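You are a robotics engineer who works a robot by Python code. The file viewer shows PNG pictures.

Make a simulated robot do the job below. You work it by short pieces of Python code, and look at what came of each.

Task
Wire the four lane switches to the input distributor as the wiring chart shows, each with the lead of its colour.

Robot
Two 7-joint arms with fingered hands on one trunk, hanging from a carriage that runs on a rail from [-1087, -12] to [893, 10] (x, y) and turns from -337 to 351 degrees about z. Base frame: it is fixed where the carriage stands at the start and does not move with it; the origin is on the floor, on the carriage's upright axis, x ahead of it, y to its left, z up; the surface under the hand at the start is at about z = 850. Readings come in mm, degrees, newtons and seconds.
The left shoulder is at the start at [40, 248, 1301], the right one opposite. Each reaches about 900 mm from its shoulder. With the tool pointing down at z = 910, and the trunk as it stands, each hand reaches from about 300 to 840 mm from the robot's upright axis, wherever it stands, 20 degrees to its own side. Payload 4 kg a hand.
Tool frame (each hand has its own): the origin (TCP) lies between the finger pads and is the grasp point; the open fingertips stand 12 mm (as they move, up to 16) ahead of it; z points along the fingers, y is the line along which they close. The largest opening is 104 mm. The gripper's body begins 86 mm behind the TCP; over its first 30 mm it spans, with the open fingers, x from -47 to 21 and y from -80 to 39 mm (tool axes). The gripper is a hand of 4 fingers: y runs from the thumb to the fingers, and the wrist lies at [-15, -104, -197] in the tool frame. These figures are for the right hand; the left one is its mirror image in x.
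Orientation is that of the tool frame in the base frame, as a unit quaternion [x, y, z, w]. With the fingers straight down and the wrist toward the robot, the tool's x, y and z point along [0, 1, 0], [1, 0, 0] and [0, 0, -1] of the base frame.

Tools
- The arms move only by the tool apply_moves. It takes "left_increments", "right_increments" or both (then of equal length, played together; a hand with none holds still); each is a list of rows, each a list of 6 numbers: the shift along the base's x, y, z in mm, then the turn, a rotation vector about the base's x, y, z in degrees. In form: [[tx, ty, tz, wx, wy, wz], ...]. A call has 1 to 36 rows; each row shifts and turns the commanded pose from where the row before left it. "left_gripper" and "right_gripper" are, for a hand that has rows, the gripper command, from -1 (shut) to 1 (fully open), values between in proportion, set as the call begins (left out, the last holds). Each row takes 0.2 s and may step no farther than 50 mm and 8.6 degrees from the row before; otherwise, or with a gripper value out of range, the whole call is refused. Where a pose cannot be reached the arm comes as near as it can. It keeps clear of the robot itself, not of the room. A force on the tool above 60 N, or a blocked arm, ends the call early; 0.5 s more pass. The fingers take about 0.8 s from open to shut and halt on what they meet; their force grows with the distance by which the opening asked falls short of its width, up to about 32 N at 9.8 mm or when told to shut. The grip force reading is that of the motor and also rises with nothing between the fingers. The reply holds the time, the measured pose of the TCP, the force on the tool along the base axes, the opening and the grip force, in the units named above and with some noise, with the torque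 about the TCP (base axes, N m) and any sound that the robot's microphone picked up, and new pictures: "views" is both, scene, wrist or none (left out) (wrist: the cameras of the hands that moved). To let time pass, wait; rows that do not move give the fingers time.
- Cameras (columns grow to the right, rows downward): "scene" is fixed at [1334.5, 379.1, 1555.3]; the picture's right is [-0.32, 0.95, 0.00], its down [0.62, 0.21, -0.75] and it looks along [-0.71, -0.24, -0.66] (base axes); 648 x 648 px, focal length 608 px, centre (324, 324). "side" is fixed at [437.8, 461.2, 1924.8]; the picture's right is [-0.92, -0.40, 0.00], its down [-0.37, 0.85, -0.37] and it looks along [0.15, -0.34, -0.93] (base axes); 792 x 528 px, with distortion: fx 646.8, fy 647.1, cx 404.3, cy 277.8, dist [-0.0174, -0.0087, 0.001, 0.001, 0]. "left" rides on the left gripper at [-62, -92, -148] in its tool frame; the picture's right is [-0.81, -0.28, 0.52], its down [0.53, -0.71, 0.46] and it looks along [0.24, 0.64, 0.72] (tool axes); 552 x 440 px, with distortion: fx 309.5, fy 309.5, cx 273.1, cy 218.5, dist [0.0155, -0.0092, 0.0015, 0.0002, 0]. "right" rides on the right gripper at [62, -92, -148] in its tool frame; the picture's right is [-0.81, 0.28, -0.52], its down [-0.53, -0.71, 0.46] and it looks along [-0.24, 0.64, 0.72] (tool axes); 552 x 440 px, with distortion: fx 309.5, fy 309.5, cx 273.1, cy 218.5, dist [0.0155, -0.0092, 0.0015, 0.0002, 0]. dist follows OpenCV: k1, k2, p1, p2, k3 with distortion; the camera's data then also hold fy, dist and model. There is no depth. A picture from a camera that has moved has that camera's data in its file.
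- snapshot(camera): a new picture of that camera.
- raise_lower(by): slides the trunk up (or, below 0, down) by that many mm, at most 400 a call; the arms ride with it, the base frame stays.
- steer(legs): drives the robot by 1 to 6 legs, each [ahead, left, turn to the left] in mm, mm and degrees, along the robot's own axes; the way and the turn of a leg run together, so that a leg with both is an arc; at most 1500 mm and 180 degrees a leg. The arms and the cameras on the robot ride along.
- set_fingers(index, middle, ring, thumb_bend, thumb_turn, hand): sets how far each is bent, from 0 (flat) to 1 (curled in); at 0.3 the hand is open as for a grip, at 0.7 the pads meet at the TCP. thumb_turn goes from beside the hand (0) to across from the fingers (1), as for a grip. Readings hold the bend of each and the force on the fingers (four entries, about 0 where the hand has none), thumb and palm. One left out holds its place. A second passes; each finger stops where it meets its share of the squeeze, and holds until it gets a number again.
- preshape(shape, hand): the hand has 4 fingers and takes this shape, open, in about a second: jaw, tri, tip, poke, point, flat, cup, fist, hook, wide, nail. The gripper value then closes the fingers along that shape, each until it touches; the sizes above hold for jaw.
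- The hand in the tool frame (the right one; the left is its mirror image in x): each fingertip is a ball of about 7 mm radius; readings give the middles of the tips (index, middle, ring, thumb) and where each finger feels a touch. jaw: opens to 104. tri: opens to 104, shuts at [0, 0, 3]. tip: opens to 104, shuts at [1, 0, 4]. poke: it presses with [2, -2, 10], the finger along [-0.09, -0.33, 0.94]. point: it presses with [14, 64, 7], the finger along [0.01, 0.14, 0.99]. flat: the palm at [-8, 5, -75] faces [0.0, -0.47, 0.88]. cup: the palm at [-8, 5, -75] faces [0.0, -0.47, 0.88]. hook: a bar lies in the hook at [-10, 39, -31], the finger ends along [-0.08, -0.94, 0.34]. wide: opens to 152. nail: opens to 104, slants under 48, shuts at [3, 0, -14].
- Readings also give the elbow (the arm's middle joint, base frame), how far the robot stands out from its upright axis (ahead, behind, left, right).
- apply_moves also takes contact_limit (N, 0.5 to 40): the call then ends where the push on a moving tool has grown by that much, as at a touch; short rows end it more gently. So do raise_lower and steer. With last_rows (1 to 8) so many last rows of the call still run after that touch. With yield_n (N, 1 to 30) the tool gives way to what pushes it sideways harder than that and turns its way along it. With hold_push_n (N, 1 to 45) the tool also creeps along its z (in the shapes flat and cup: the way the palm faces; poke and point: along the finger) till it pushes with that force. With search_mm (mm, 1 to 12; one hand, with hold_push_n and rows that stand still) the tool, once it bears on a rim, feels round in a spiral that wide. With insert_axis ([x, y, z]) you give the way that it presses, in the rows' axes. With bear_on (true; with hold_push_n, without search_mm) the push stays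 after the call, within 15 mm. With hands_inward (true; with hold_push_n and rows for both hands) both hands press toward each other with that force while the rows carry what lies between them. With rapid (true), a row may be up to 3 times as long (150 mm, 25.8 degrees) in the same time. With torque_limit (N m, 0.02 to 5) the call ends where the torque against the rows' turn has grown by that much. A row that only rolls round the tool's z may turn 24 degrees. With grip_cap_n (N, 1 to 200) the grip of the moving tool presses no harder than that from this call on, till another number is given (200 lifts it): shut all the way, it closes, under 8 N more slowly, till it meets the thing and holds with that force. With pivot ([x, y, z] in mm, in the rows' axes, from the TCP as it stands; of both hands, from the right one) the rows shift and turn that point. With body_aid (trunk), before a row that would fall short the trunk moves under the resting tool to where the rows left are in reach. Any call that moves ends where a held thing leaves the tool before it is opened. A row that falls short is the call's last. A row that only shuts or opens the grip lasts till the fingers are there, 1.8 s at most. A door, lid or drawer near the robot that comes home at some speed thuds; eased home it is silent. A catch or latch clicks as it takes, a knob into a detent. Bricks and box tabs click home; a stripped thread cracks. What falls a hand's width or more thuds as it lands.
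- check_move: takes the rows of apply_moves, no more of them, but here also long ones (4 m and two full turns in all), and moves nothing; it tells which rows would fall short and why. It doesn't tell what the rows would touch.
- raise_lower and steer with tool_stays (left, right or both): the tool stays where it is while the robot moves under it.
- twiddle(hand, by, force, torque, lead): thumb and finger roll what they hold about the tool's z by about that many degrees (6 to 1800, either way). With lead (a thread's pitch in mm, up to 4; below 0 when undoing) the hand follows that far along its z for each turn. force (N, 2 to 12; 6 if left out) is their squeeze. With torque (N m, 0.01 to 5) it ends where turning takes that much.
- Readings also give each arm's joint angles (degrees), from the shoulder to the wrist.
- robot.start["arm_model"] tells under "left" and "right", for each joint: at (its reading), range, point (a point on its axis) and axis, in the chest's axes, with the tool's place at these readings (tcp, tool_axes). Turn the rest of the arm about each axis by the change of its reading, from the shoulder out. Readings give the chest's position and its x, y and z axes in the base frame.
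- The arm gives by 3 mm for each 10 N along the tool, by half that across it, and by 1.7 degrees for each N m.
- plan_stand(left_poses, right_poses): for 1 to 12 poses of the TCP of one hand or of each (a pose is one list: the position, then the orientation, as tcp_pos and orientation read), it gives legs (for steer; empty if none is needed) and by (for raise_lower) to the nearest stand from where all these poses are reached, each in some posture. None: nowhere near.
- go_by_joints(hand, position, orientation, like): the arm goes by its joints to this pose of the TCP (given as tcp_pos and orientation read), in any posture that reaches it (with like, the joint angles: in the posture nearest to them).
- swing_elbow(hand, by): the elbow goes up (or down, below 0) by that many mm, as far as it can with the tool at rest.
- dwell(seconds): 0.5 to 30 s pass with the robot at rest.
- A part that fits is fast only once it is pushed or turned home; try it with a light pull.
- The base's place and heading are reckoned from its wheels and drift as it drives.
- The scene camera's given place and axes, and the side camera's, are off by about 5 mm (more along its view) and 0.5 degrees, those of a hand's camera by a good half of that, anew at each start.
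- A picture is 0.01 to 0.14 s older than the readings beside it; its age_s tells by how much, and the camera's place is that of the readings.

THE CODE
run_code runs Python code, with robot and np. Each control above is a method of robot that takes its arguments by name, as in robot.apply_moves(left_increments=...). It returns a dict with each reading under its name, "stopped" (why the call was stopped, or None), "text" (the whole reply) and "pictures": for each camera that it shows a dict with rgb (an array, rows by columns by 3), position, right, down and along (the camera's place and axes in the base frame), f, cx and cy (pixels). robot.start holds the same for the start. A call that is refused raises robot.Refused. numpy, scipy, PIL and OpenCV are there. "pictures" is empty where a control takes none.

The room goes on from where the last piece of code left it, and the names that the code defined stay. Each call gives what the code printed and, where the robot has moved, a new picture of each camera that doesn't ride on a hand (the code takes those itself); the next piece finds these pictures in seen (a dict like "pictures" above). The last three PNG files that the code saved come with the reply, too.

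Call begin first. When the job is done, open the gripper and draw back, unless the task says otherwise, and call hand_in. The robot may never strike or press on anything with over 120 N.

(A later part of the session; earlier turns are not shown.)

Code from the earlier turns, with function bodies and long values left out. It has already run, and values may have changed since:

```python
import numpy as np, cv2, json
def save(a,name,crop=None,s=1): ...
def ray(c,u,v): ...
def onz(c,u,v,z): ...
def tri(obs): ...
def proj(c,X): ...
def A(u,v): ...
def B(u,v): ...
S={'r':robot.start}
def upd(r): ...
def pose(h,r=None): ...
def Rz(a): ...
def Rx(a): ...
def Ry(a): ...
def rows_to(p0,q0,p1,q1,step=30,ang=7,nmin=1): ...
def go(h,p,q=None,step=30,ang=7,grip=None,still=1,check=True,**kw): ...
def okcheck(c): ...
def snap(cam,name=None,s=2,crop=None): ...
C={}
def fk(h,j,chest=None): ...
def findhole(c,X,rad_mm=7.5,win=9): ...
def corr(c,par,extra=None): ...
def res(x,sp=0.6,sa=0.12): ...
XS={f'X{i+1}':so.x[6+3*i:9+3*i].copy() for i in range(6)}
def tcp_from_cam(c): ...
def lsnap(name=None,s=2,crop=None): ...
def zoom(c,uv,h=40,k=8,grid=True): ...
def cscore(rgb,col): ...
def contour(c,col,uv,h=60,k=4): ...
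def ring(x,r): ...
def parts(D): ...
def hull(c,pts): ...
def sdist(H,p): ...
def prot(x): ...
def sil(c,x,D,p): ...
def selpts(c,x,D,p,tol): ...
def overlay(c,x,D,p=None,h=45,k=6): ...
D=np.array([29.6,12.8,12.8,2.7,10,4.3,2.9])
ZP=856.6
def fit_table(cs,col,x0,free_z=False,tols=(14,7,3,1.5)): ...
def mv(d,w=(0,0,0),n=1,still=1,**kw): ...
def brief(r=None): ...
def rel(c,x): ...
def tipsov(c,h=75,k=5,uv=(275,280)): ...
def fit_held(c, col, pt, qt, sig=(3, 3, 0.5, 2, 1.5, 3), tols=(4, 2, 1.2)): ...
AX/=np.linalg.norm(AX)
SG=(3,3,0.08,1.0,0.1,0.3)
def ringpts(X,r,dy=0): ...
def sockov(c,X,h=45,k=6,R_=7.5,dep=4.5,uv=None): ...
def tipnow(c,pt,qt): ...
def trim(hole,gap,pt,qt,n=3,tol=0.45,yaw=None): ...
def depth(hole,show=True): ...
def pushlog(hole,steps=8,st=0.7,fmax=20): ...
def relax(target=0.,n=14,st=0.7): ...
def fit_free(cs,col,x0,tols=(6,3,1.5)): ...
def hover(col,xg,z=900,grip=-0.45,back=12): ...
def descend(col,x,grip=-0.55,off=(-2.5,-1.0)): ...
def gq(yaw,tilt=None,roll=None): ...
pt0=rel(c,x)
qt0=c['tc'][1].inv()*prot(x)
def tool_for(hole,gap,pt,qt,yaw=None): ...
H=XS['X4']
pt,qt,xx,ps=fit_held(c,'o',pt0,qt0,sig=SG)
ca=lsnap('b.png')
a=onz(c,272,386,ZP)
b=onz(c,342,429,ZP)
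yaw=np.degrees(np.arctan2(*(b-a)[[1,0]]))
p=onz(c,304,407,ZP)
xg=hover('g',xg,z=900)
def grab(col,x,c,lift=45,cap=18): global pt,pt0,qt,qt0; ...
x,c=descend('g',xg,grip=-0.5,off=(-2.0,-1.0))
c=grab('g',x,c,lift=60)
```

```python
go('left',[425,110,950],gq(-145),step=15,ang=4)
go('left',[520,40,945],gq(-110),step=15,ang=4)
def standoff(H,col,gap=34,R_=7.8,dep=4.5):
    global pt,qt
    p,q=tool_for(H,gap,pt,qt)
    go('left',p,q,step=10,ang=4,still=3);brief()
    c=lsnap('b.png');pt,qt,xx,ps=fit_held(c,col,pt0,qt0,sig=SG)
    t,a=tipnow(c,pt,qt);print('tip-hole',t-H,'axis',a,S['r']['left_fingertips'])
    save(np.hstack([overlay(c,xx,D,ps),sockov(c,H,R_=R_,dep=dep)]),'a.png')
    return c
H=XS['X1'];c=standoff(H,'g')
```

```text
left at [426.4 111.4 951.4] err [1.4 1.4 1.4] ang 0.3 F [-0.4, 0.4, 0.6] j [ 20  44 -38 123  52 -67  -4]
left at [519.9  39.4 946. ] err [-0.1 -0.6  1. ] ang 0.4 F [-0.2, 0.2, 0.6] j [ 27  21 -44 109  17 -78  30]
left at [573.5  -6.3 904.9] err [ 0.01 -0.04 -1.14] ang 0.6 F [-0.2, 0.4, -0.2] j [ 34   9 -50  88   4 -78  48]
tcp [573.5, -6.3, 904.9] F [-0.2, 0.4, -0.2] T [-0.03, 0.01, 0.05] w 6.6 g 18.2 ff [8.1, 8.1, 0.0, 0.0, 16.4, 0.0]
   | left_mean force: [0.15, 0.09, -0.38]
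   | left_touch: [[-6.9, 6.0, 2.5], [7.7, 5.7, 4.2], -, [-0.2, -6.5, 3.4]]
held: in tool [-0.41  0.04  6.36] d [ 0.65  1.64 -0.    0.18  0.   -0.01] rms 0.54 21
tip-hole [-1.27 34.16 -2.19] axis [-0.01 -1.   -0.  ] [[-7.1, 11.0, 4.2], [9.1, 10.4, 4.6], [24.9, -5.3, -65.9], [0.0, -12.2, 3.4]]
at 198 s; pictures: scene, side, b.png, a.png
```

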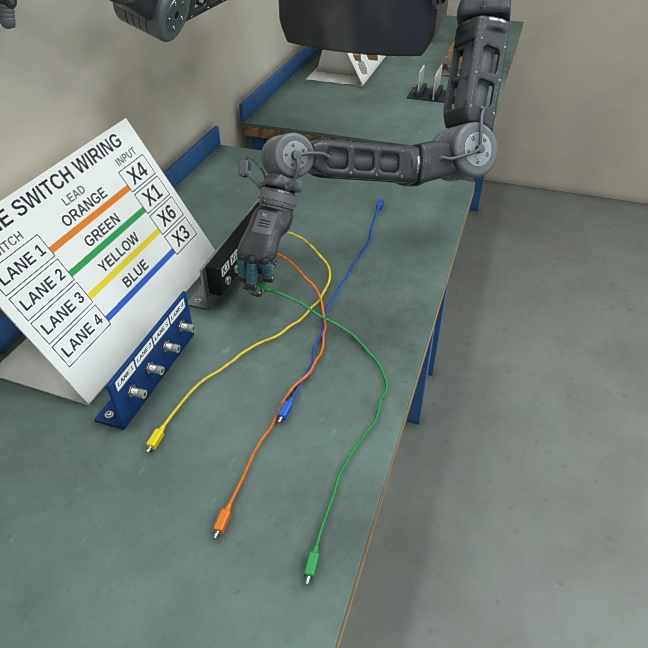

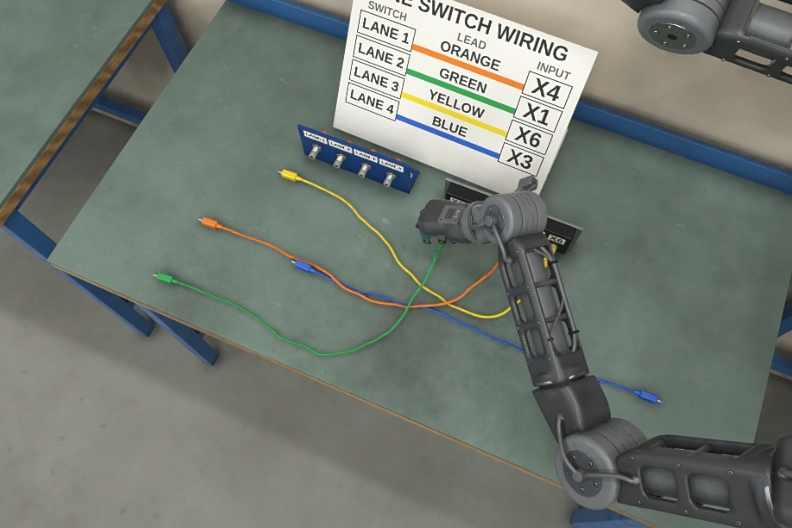

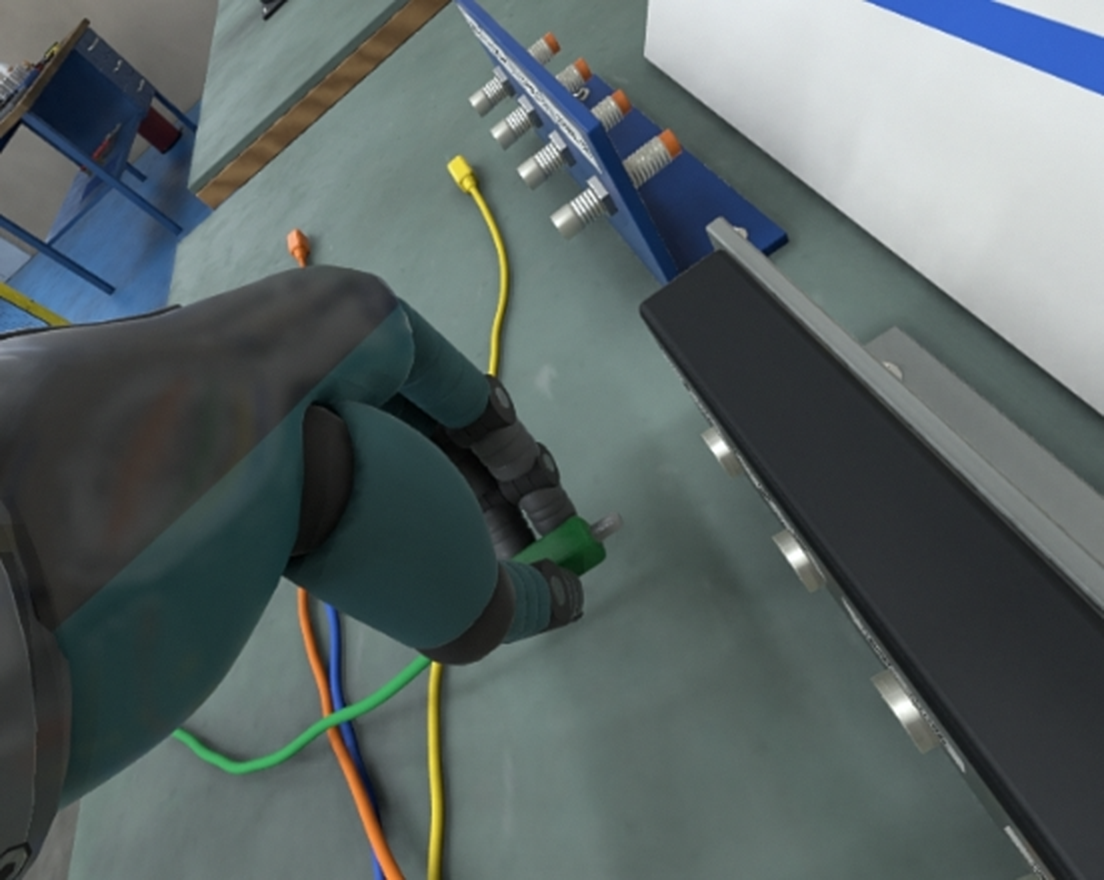

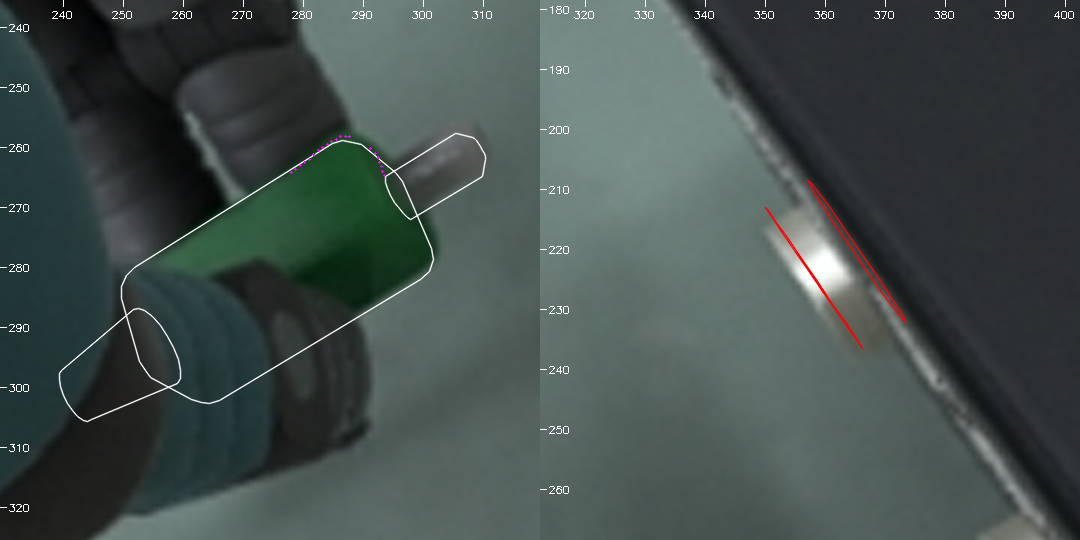

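```python
def approach(H,bias=(0,0,0)):
    bias=np.array(bias,float)
    c,e=depth(H);e=e+bias
    mv([-e[0]+0.0,-(e[1]-7),-e[2]],n=5,still=2)
    es=[]
    for i in range(3):
        c,e=depth(H);es.append(e+bias)
        if i<2:mv(AX*1.5,still=1)
    e=np.mean(es,0);print('mean',e)
    if np.hypot(e[0],e[2])>0.6: mv([-e[0],0,-e[2]],still=2)
    r=mv(AX*10,n=12,still=0,contact_limit=3.0);brief();c,e=depth(H)
    save(zoom(c,(290,255),60,6)[0],'a.png');return e
def seat(H,sm=3):
    r=upd(robot.apply_moves(left_increments=[[0.]*6]*5,hold_push_n=12,search_mm=sm,insert_axis=list(map(float,AX)),left_gripper=-1,grip_cap_n=22));brief()
    c,e=depth(H)
    save(zoom(c,(290,255),60,6)[0],'b.png');print(r['left_fingertips']);return r
e=approach(H,(0.7,0,0.3))
r=seat(H)
```

```text
tip-hole [-1.27 34.16 -2.19]
  tip-hole [0.12 7.9  3.11]
  tip-hole [-1.01  7.94  1.3 ]
  tip-hole [-1.44  5.01  1.54]
mean [-0.08  6.95  2.29]
STOPPED: stopped in row 10 (left hand): the force on the tool changed by as much as was asked; the commanded pose now lies on the row's line, as far along as the tool got
tcp [575.5, -40.9, 904.3] F [-0.2, 2.4, 0.3] T [0.01, 0.0, 0.0] w 6.6 g 18.0 ff [7.3, 9.2, 0.1, 0.0, 16.7, 0.0]
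   | left_touch: [[-7.9, 6.0, 3.7], [9.0, 6.3, 3.4], -, [1.4, -6.7, 3.5]]
   | stopped in row 10 (left hand): the force on the tool changed by as much as was asked; the commanded pose now lies on the row's line, as far along as the tool got
  tip-hole [ 0.1   0.77 -0.88]
STOPPED: stopped in row 5 (left hand): it sank and bears again, or is held from two sides; the commanded pose is now the measured one
tcp [572.9, -48.2, 905.2] F [-0.3, 5.0, 1.2] T [0.02, 0.02, -0.01] w 6.3 g 21.6 ff [9.7, 10.2, 0.0, 0.1, 20.5, 0.1]
   | left_mean force: [-0.57, 6.22, 0.8]
   | left_touch: [[-9.4, 6.2, 3.1], [10.5, 5.2, 3.8], -, [1.4, -6.7, 3.2]]
   | the left tool went since the first touch: [-1.6, -7.3, 0.3]
   | heard: snap
   | stopped in row 5 (left hand): it sank and bears again, or is held from two sides; the commanded pose is now the measured one
  tip-hole [-1.73 -7.3  -0.45]
[[-9.1, 11.3, 2.6], [10.3, 10.2, 3.8], [24.9, -5.3, -65.9], [-0.4, -11.6, 3.2]]
at 218 s; pictures: scene, side, a.png, b.png
```

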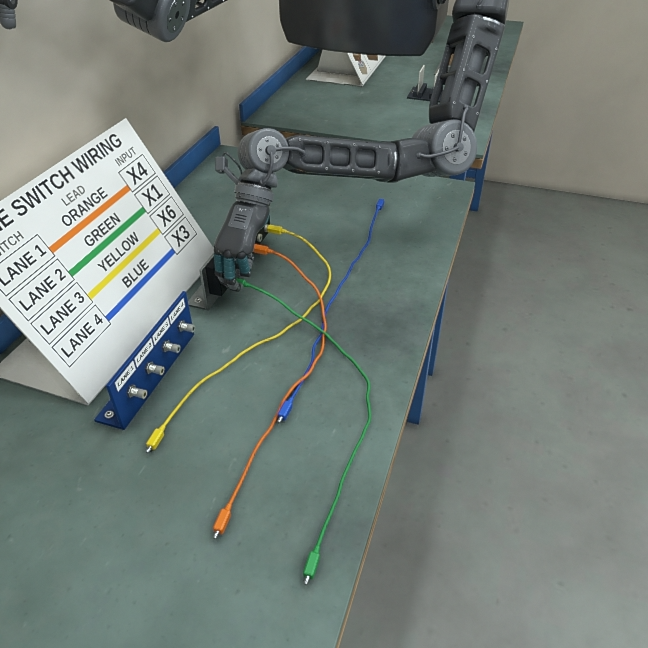

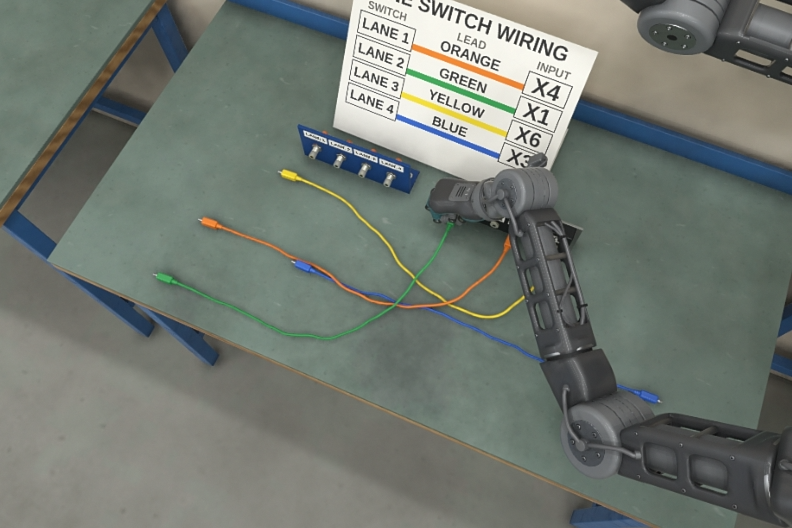

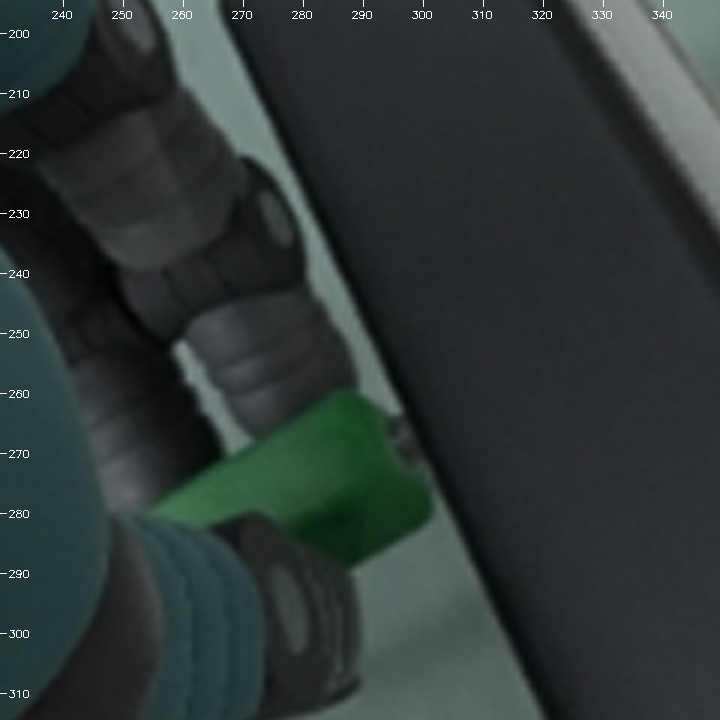

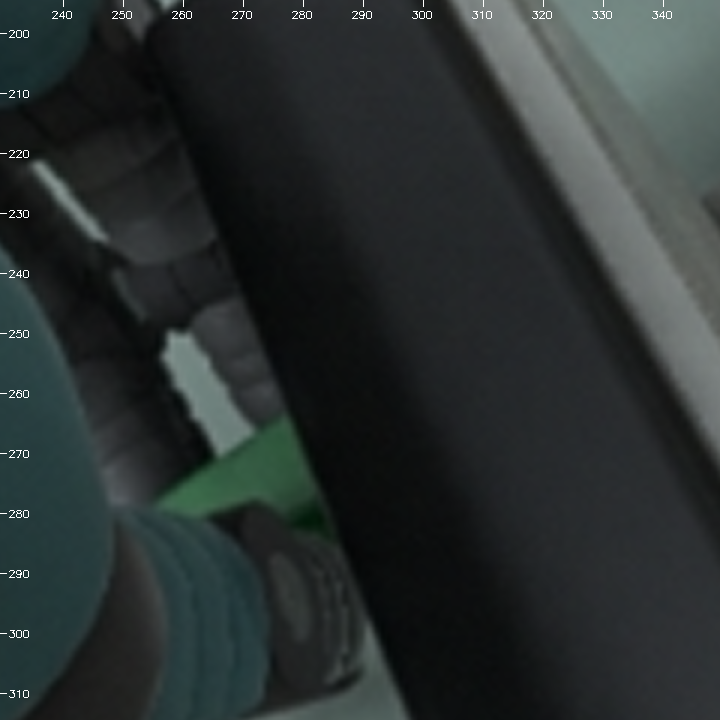

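```python
def finish(H,fmax=12.5,grip=-0.55,view=True):
    for i in range(7):
        r=mv(AX*1.5,still=2)
        snd=[l for l in r['text'].split('\n') if 'heard' in l]
        if snd:print(snd)
        if r['left_mean force'][1]>fmax:break
    print('pushed',r['left_mean force'],r['left_finger forces'],r.get('left_touch'));depth(H)
    relax(-2.3)
    depth(H)
    mv(AX*1.0,still=2)
    mv([0,0,0],still=4,left_gripper=grip);brief()
    mv([0,4,35],n=5);brief()
    if view:
        go('left',[H[0],H[1]+60,930],gq(-90,1,3),still=3)
        ca=lsnap('b.png');save(zoom(ca,proj(ca,H)[0],40,8)[0],'a.png')
finish(H)
```

```text
pushed [-0.43, 14.33, 2.08] [13.4, 10.2, 0.1, 0.1, 21.8, 0.0] [[-9.0, 5.4, 2.9], [10.2, 6.2, 5.0], None, [0.8, -6.8, 2.8]]
  tip-hole [-1.06 -8.11 -1.42]
  back 2.0 [573.8, -48.4, 904.1] [-0.8, 11.1, 1.64] []
  back 2.0 [573.6, -48.3, 905.2] [-1.03, 7.81, 0.92] []
  back 2.0 [573.4, -48.1, 905.3] [0.07, 6.64, 0.8] []
  back 2.0 [573.2, -47.8, 905.4] [-0.33, 1.66, 0.27] []
  back 1.0 [573.6, -46.3, 905.3] [-0.58, 1.22, 1.93] []
  back 0.9 [573.7, -46.0, 905.0] [-0.59, 0.83, 2.42] []
  back 0.8 [573.4, -45.8, 905.3] [-0.02, -1.45, 0.91] []
  back 0.5 [573.5, -45.8, 905.3] [-0.03, -1.63, 0.59] []
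  back 0.5 [573.6, -45.8, 905.2] [-0.91, -2.92, 0.1] []
  tip-hole [-1.42 -7.83 -0.57]
tcp [572.9, -46.3, 904.3] F [0.2, -0.1, -0.1] T [0.01, -0.01, -0.04] w 23.8 g 0.0 ff [0.1, 0.0, 0.0, 0.0, 0.1, 0.0]
   | left_mean force: [0.36, -0.8, 0.0]
tcp [574.5, -44.1, 941.2] F [0.0, -0.3, 0.0] T [-0.01, 0.03, 0.0] w 23.8 g 0.0 ff [0.1, 0.0, 0.0, 0.1, 0.0, 0.0]
left at [572.7  -5.  929.2] err [-1.44  0.22 -0.8 ] ang 0.3 F [0.3, -0.9, 0.1] j [ 32   8 -48  92   0 -81  49]
at 234 s; pictures: scene, side, b.png, a.png
```

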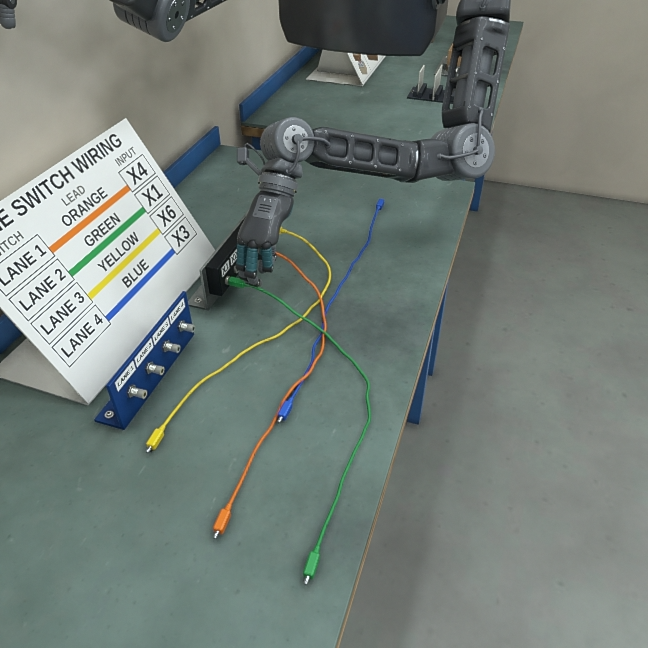

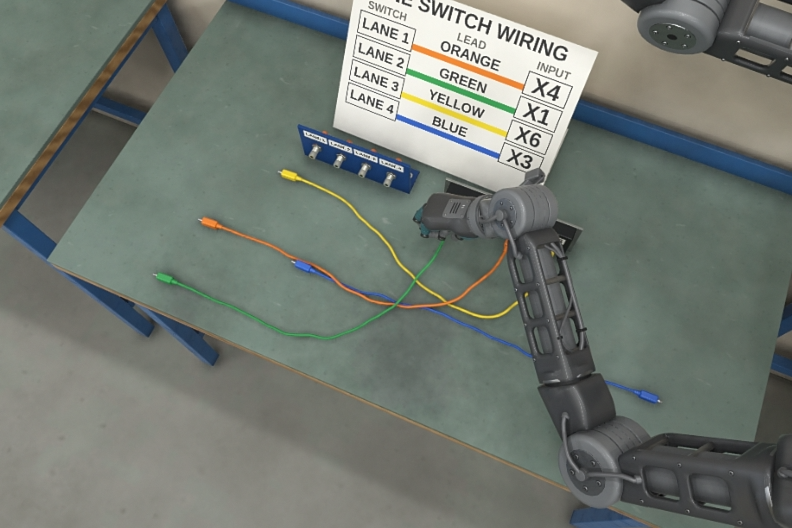

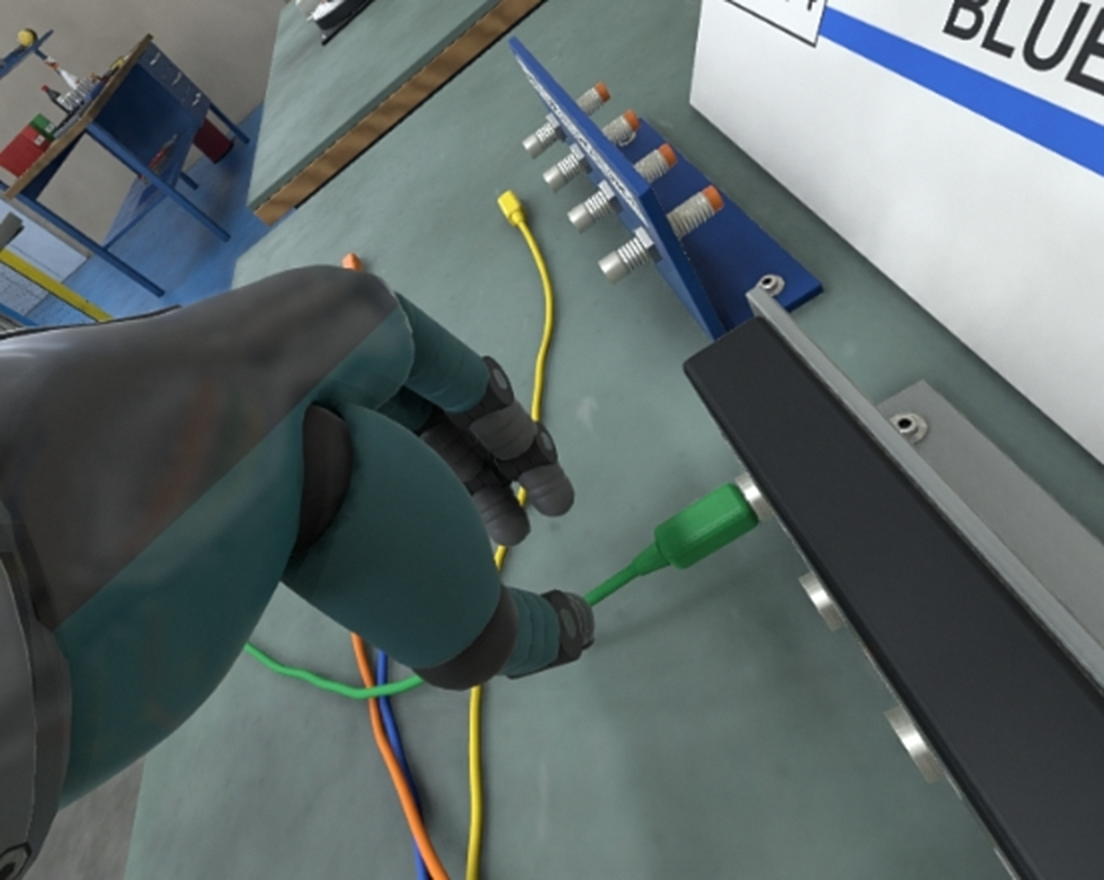

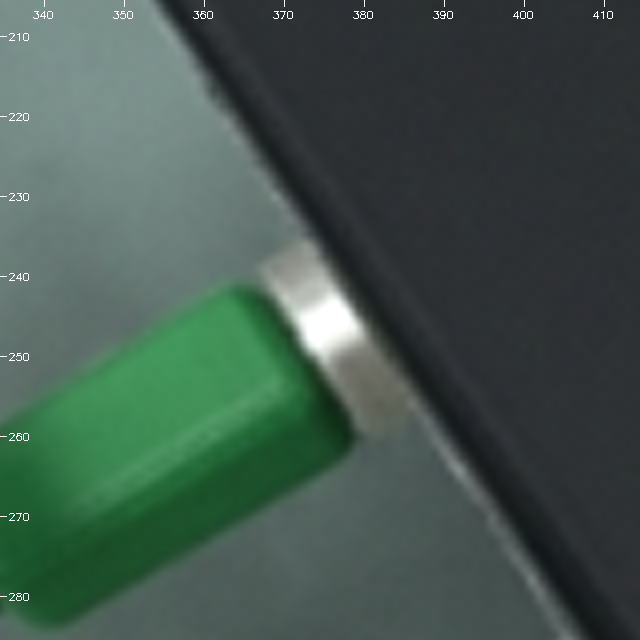

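```python
c=C['p2'];a=onz(c,478,52,ZP);b=onz(c,492,12,ZP);yaw=np.degrees(np.arctan2(*(b-a)[[1,0]]));p=onz(c,487,28,ZP)
xb,ps=fit_table([c],'b',[*p,yaw,0,0])
go('left',[500,80,970],gq(-120))
go('left',[330,110,950],gq(-175))
p0,q0=pose('left')
rows=rows_to(p0,q0,[xb[0]+12,xb[1],900],gq(xb[3]))+[[-4,0,-13,0,0,0]]*3
print(robot.check_move(left_increments=rows)['text'])
```

```text
plug [ 159.65  104.16  856.6  -178.55    0.02    0.  ] rms 0.23 [131]
left at [500.7  81.  970.9] err [0.7 1.  0.9] ang 0.5 F [-0.8, 0.4, -0.3] j [ 27  31 -41 116  32 -76  21]
left at [328.2 109.  948.4] err [-1.8 -1.  -1.6] ang 0.2 F [0.6, 0.9, 0.0] j [ 18  54 -42 131  71 -66 -30]
left hand would fall short: row 5, 6 (row 5: joint 4 at its end (1 is at the shoulder); short by 11.0 mm and 0.0 degrees; another posture of the arm reaches the last pose; with body_aid the robot looks for a place from which the rows are in reach)
left fingertips at the last pose, as now bent (base frame): [[153.0, 86.0, 858.0], [171.0, 86.0, 857.0], [187.0, 113.0, 917.0], [161.0, 125.0, 858.0]]
at 237 s; pictures: scene, side
```

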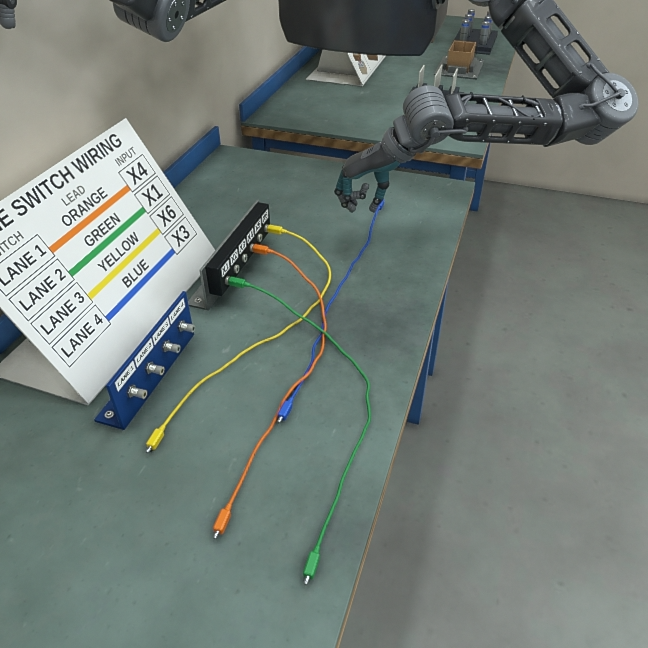

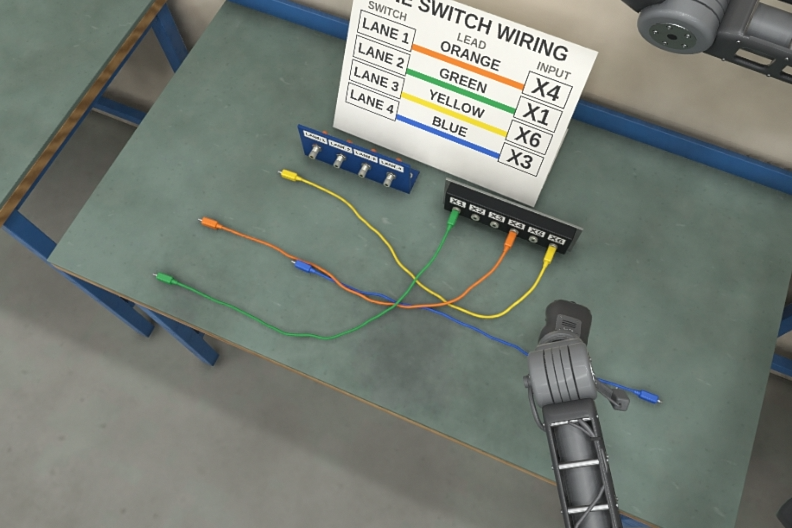

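```python
r=upd(robot.raise_lower(by=90));print(r['left_tcp_pos'],r['chest position'],r['right_tcp_pos'],r['right_force'])
go('left',[300,110,950],gq(-178))
xb=hover('b',xb,z=900)
```

```text
[329.1, 109.7, 1038.1] [-0.9, -1.2, 1386.6] [816.1, -184.8, 1487.1] [0.1, -0.1, 0.1]
left at [300.2 110.7 951.2] err [0.2 0.7 1.2] ang 0.2 F [0.0, -0.5, 0.4] j [ 11  53 -48 125  65 -58 -39]
left at [172.3 101.9 899.1] err [ 0.65 -2.56 -0.9 ] ang 0.1 F [-1.1, 0.1, 0.0] j [ -7  58 -55 132  44 -45 -33]
plug [ 157.42  103.87  856.6  -178.85    0.      0.  ] rms 0.34 [150]
at 242 s; pictures: scene, side, b.png, a.png
```

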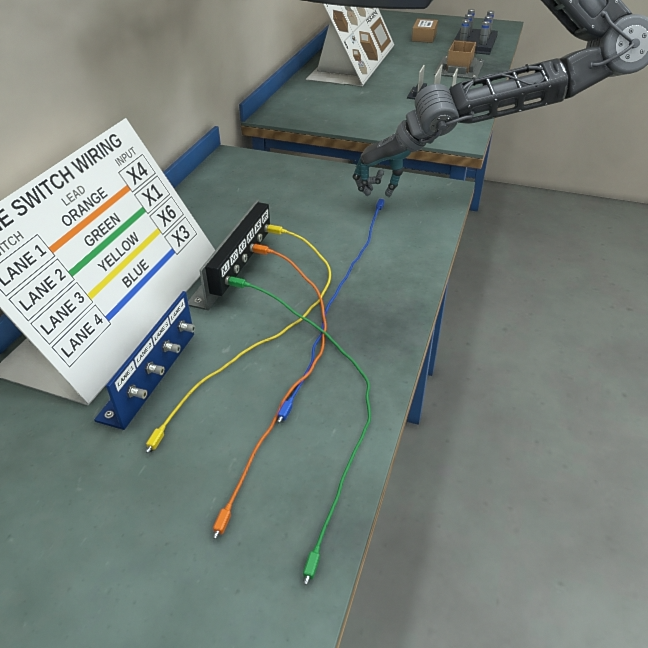

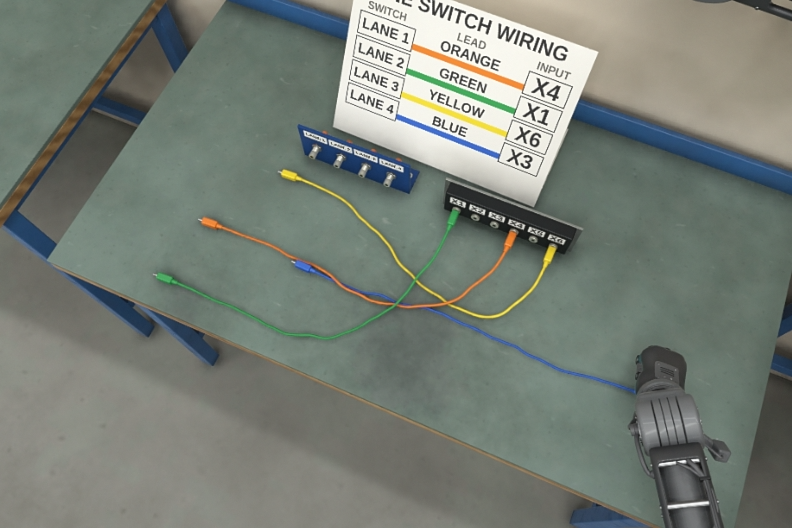

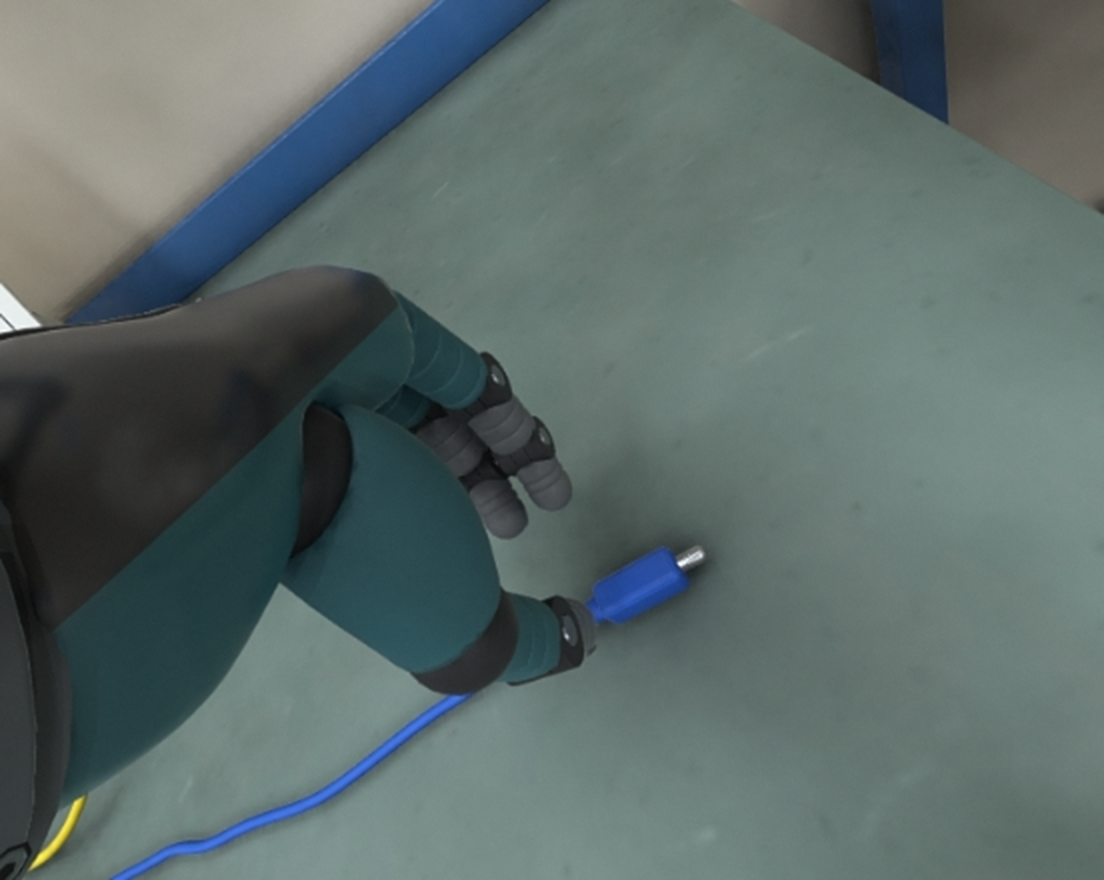

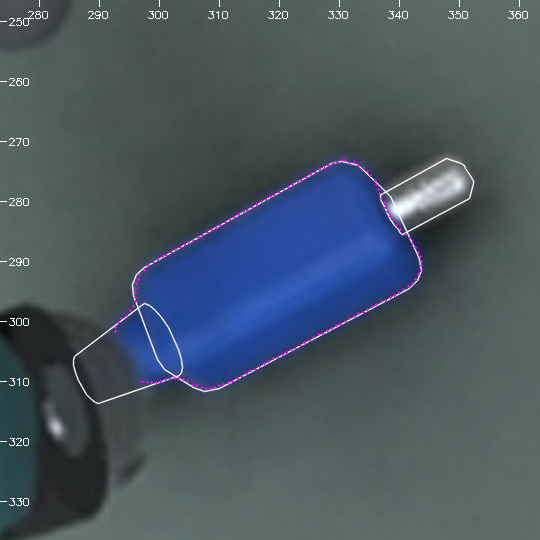

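```python
x,c=descend('b',xb,grip=-0.5,off=(-2.3,-1.0))
c=grab('b',x,c,lift=50)
```

```text
left at [158.6 105.8 878.6] err [-1.12  1.89 -1.4 ] ang 0.4 F [-0.4, -0.6, 0.3] j [ -8  58 -56 130  44 -41 -35]
plug [ 158.03  103.34  856.6  -178.55    0.      0.  ] rms 0.23 [108]
corr [  1.46  -2.38 -11.76]
plug [ 156.96  103.41  856.6  -178.57    0.      0.  ] rms 0.23 [120]
plug in tool [-2.93 -0.94 11.24]
STOPPED: stopped in row 7 (left hand): the force on the tool changed by as much as was asked; the commanded pose now lies on the row's line, as far along as the tool got
tcp [159.5, 103.4, 862.3] F [-0.3, 0.0, 0.7] T [0.0, -0.03, -0.02] w 26.8 g 0.1 ff [0.0, 0.0, 0.1, 0.0, 0.4, 0.1]
   | stopped in row 7 (left hand): the force on the tool changed by as much as was asked; the commanded pose now lies on the row's line, as far along as the tool got
plug [ 157.63  103.94  856.6  -178.53    0.      0.  ] rms 0.20 [121]
plug in tool [-1.71 -0.88  6.24] [159.46 103.2  862.83]
tcp [159.5, 103.4, 862.5] F [0.4, 0.1, 0.2] T [-0.01, -0.01, 0.02] w 7.3 g 17.8 ff [7.6, 10.3, 0.1, 0.1, 17.9, 0.0]
   | left_mean force: [0.03, -0.05, -0.01]
   | left_touch: [[-8.2, 7.2, 3.2], [8.3, 6.1, 3.5], -, [0.0, -7.2, 2.9]]
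tcp [158.9, 103.7, 914.3] F [0.4, 0.1, -0.8] T [-0.03, -0.01, -0.01] w 7.3 g 17.9 ff [7.6, 10.2, 0.1, 0.0, 17.9, 0.0]
   | left_mean force: [0.31, -0.13, 0.34]
   | left_touch: [[-9.1, 6.3, 3.3], [7.7, 6.3, 4.4], -, [0.5, -7.4, 3.0]]
[[-9.8, 11.8, 3.8], [8.0, 10.5, 3.7], [24.5, -4.4, -66.3], [-2.0, -11.5, 2.9]]
held: in tool [-1.87  0.17  6.12] d [-0.16  1.77  0.    3.42  0.    0.01] rms 0.49 88
at 252 s; pictures: scene, side, a.png
```

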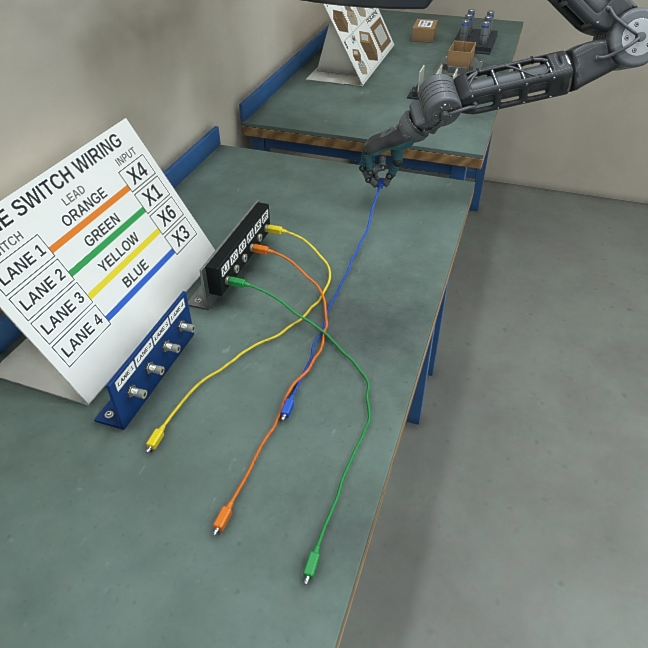

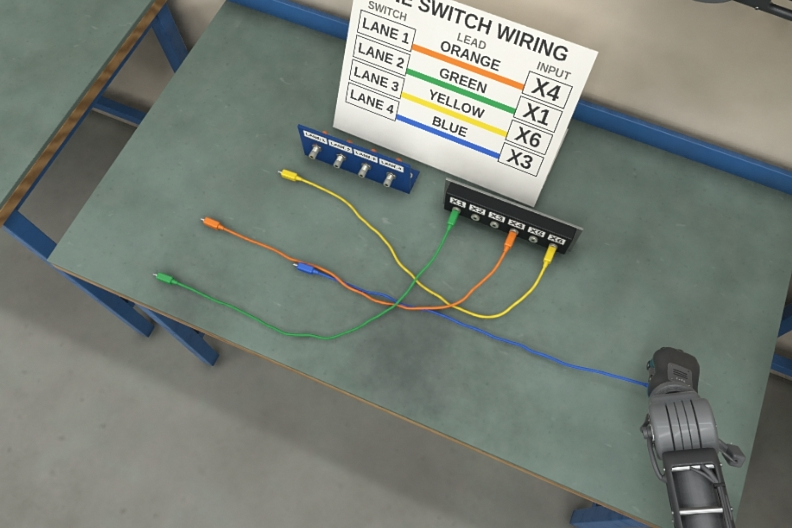

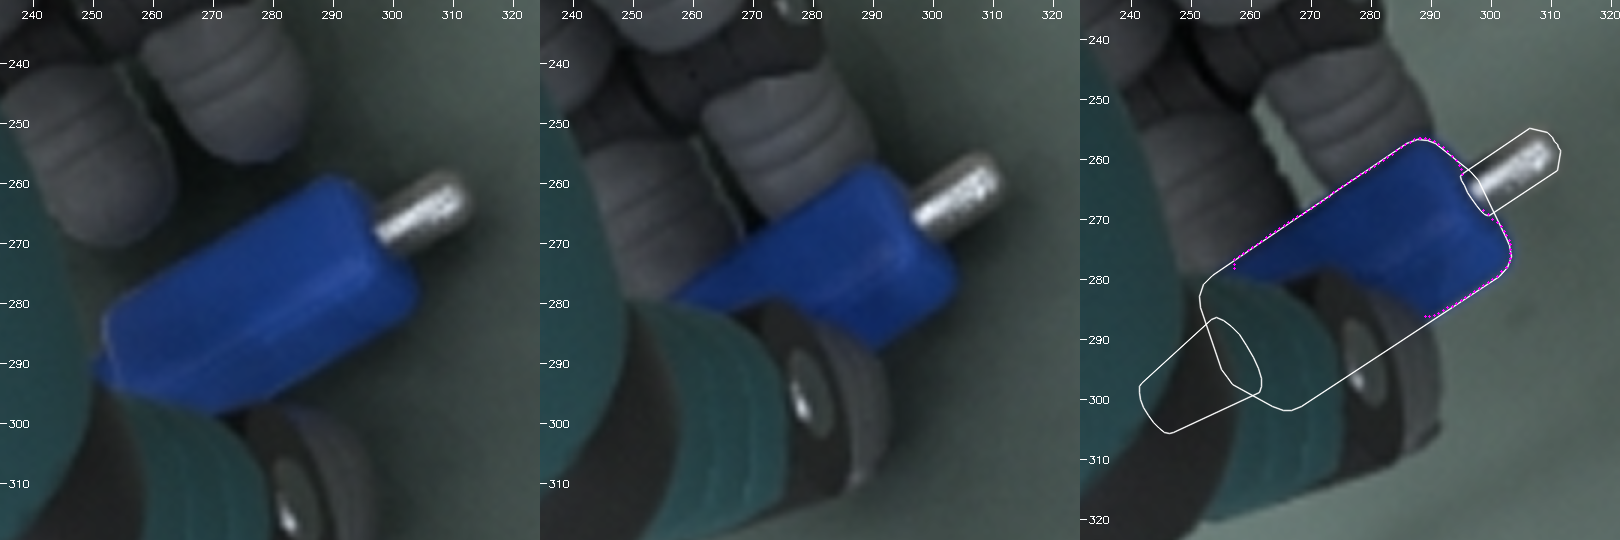

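```python
go('left',[215,60,935],gq(-140),step=12,ang=4)
go('left',[320,30,950],gq(-108),step=15,ang=4)
go('left',[430,20,960],gq(-92),step=15,ang=4)
go('left',[500,10,950],gq(-90),step=15,ang=4);brief()
c=lsnap('b.png')
```

```text
left at [214.6  60.1 935.7] err [-0.4  0.1  0.7] ang 0.3 F [-0.3, 0.3, -0.1] j [-23  40 -43 138   6 -56   8]
left at [320.9  32.2 951.5] err [0.9 2.2 1.5] ang 0.1 F [-0.7, -0.1, -0.6] j [-17  15 -40 129 -14 -72  24]
left at [430.4  18.7 957.3] err [ 0.4 -1.3 -2.7] ang 0.2 F [-0.6, -0.1, 0.2] j [  6  12 -45 114 -12 -81  45]
left at [499.9  10.2 950.3] err [-0.1  0.2  0.3] ang 0.3 F [-0.4, 0.5, -0.9] j [ 19  12 -48 101  -6 -78  50]
tcp [499.9, 10.2, 950.3] F [-0.4, 0.5, -0.9] T [-0.03, 0.02, 0.01] w 7.0 g 17.8 ff [7.9, 9.6, 0.0, 0.0, 17.7, 0.0]
   | left_touch: [[-9.0, 6.6, 2.9], [9.1, 5.0, 4.2], -, [0.3, -7.4, 2.3]]
at 260 s; pictures: scene, side, b.png
```

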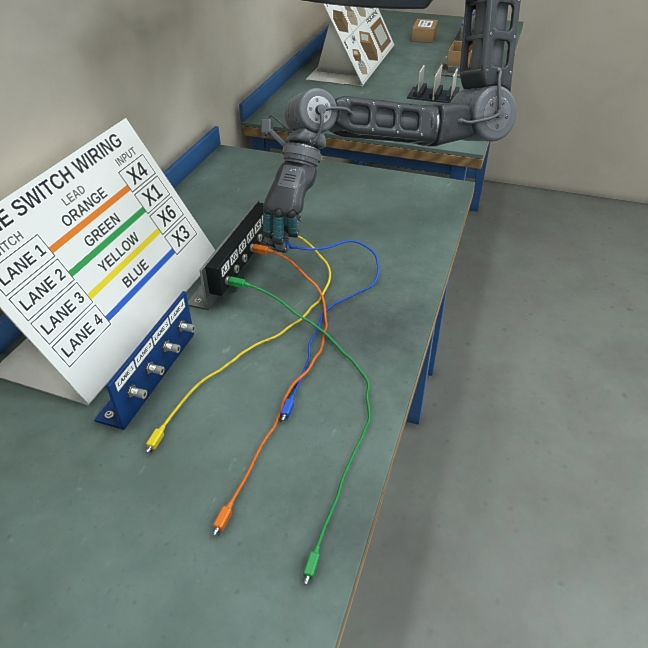

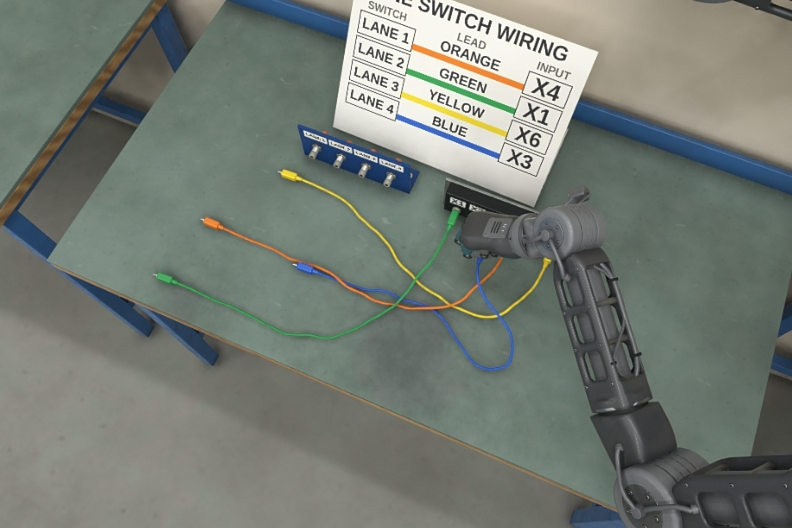

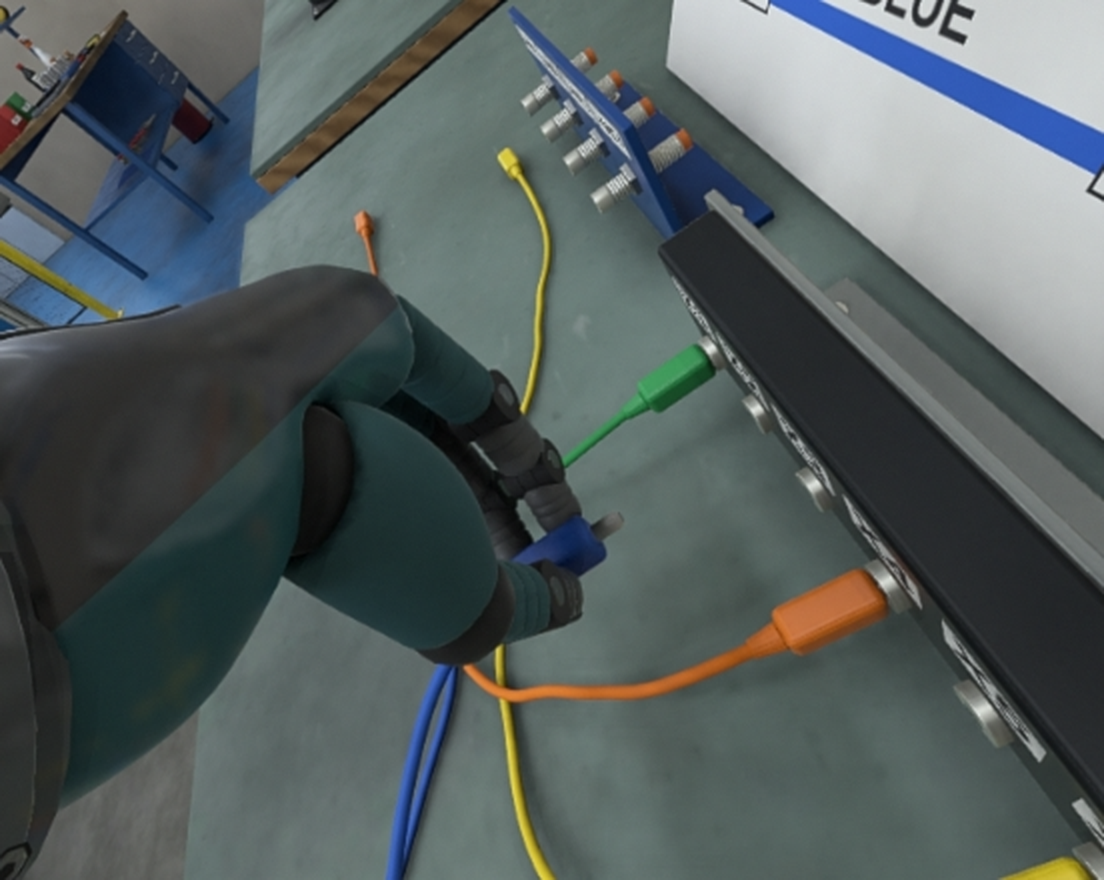

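```python
pt,qt,xx,ps=fit_held(c,'b',pt0,qt0,sig=SG)
H=XS['X3'];c=standoff(H,'b')
```

```text
held: in tool [-0.56 -0.16  6.12] d [ 1.15  1.44 -0.    2.25  0.   -0.01] rms 0.56 66
left at [498.6  -8.1 905.4] err [-2.29 -1.13 -0.41] ang 0.5 F [-0.3, 0.1, -0.6] j [ 18   9 -50  93  -9 -72  52]
tcp [498.6, -8.1, 905.4] F [-0.3, 0.1, -0.6] T [0.01, 0.01, 0.01] w 7.0 g 17.5 ff [8.1, 9.7, 0.1, 0.1, 17.7, 0.0]
   | left_mean force: [0.14, -0.08, -0.26]
   | left_touch: [[-8.7, 6.8, 3.6], [9.0, 4.9, 3.3], -, [-0.6, -7.0, 2.7]]
held: in tool [-0.18 -0.18  6.12] d [ 1.53  1.42 -0.    2.66 -0.   -0.  ] rms 0.56 60
tip-hole [-3.13 33.04  0.04] axis [ 0.02 -1.   -0.  ] [[-8.6, 11.1, 3.1], [10.2, 10.0, 5.3], [24.5, -4.4, -66.3], [0.0, -11.7, 3.4]]
at 262 s; pictures: scene, side, b.png, a.png
```

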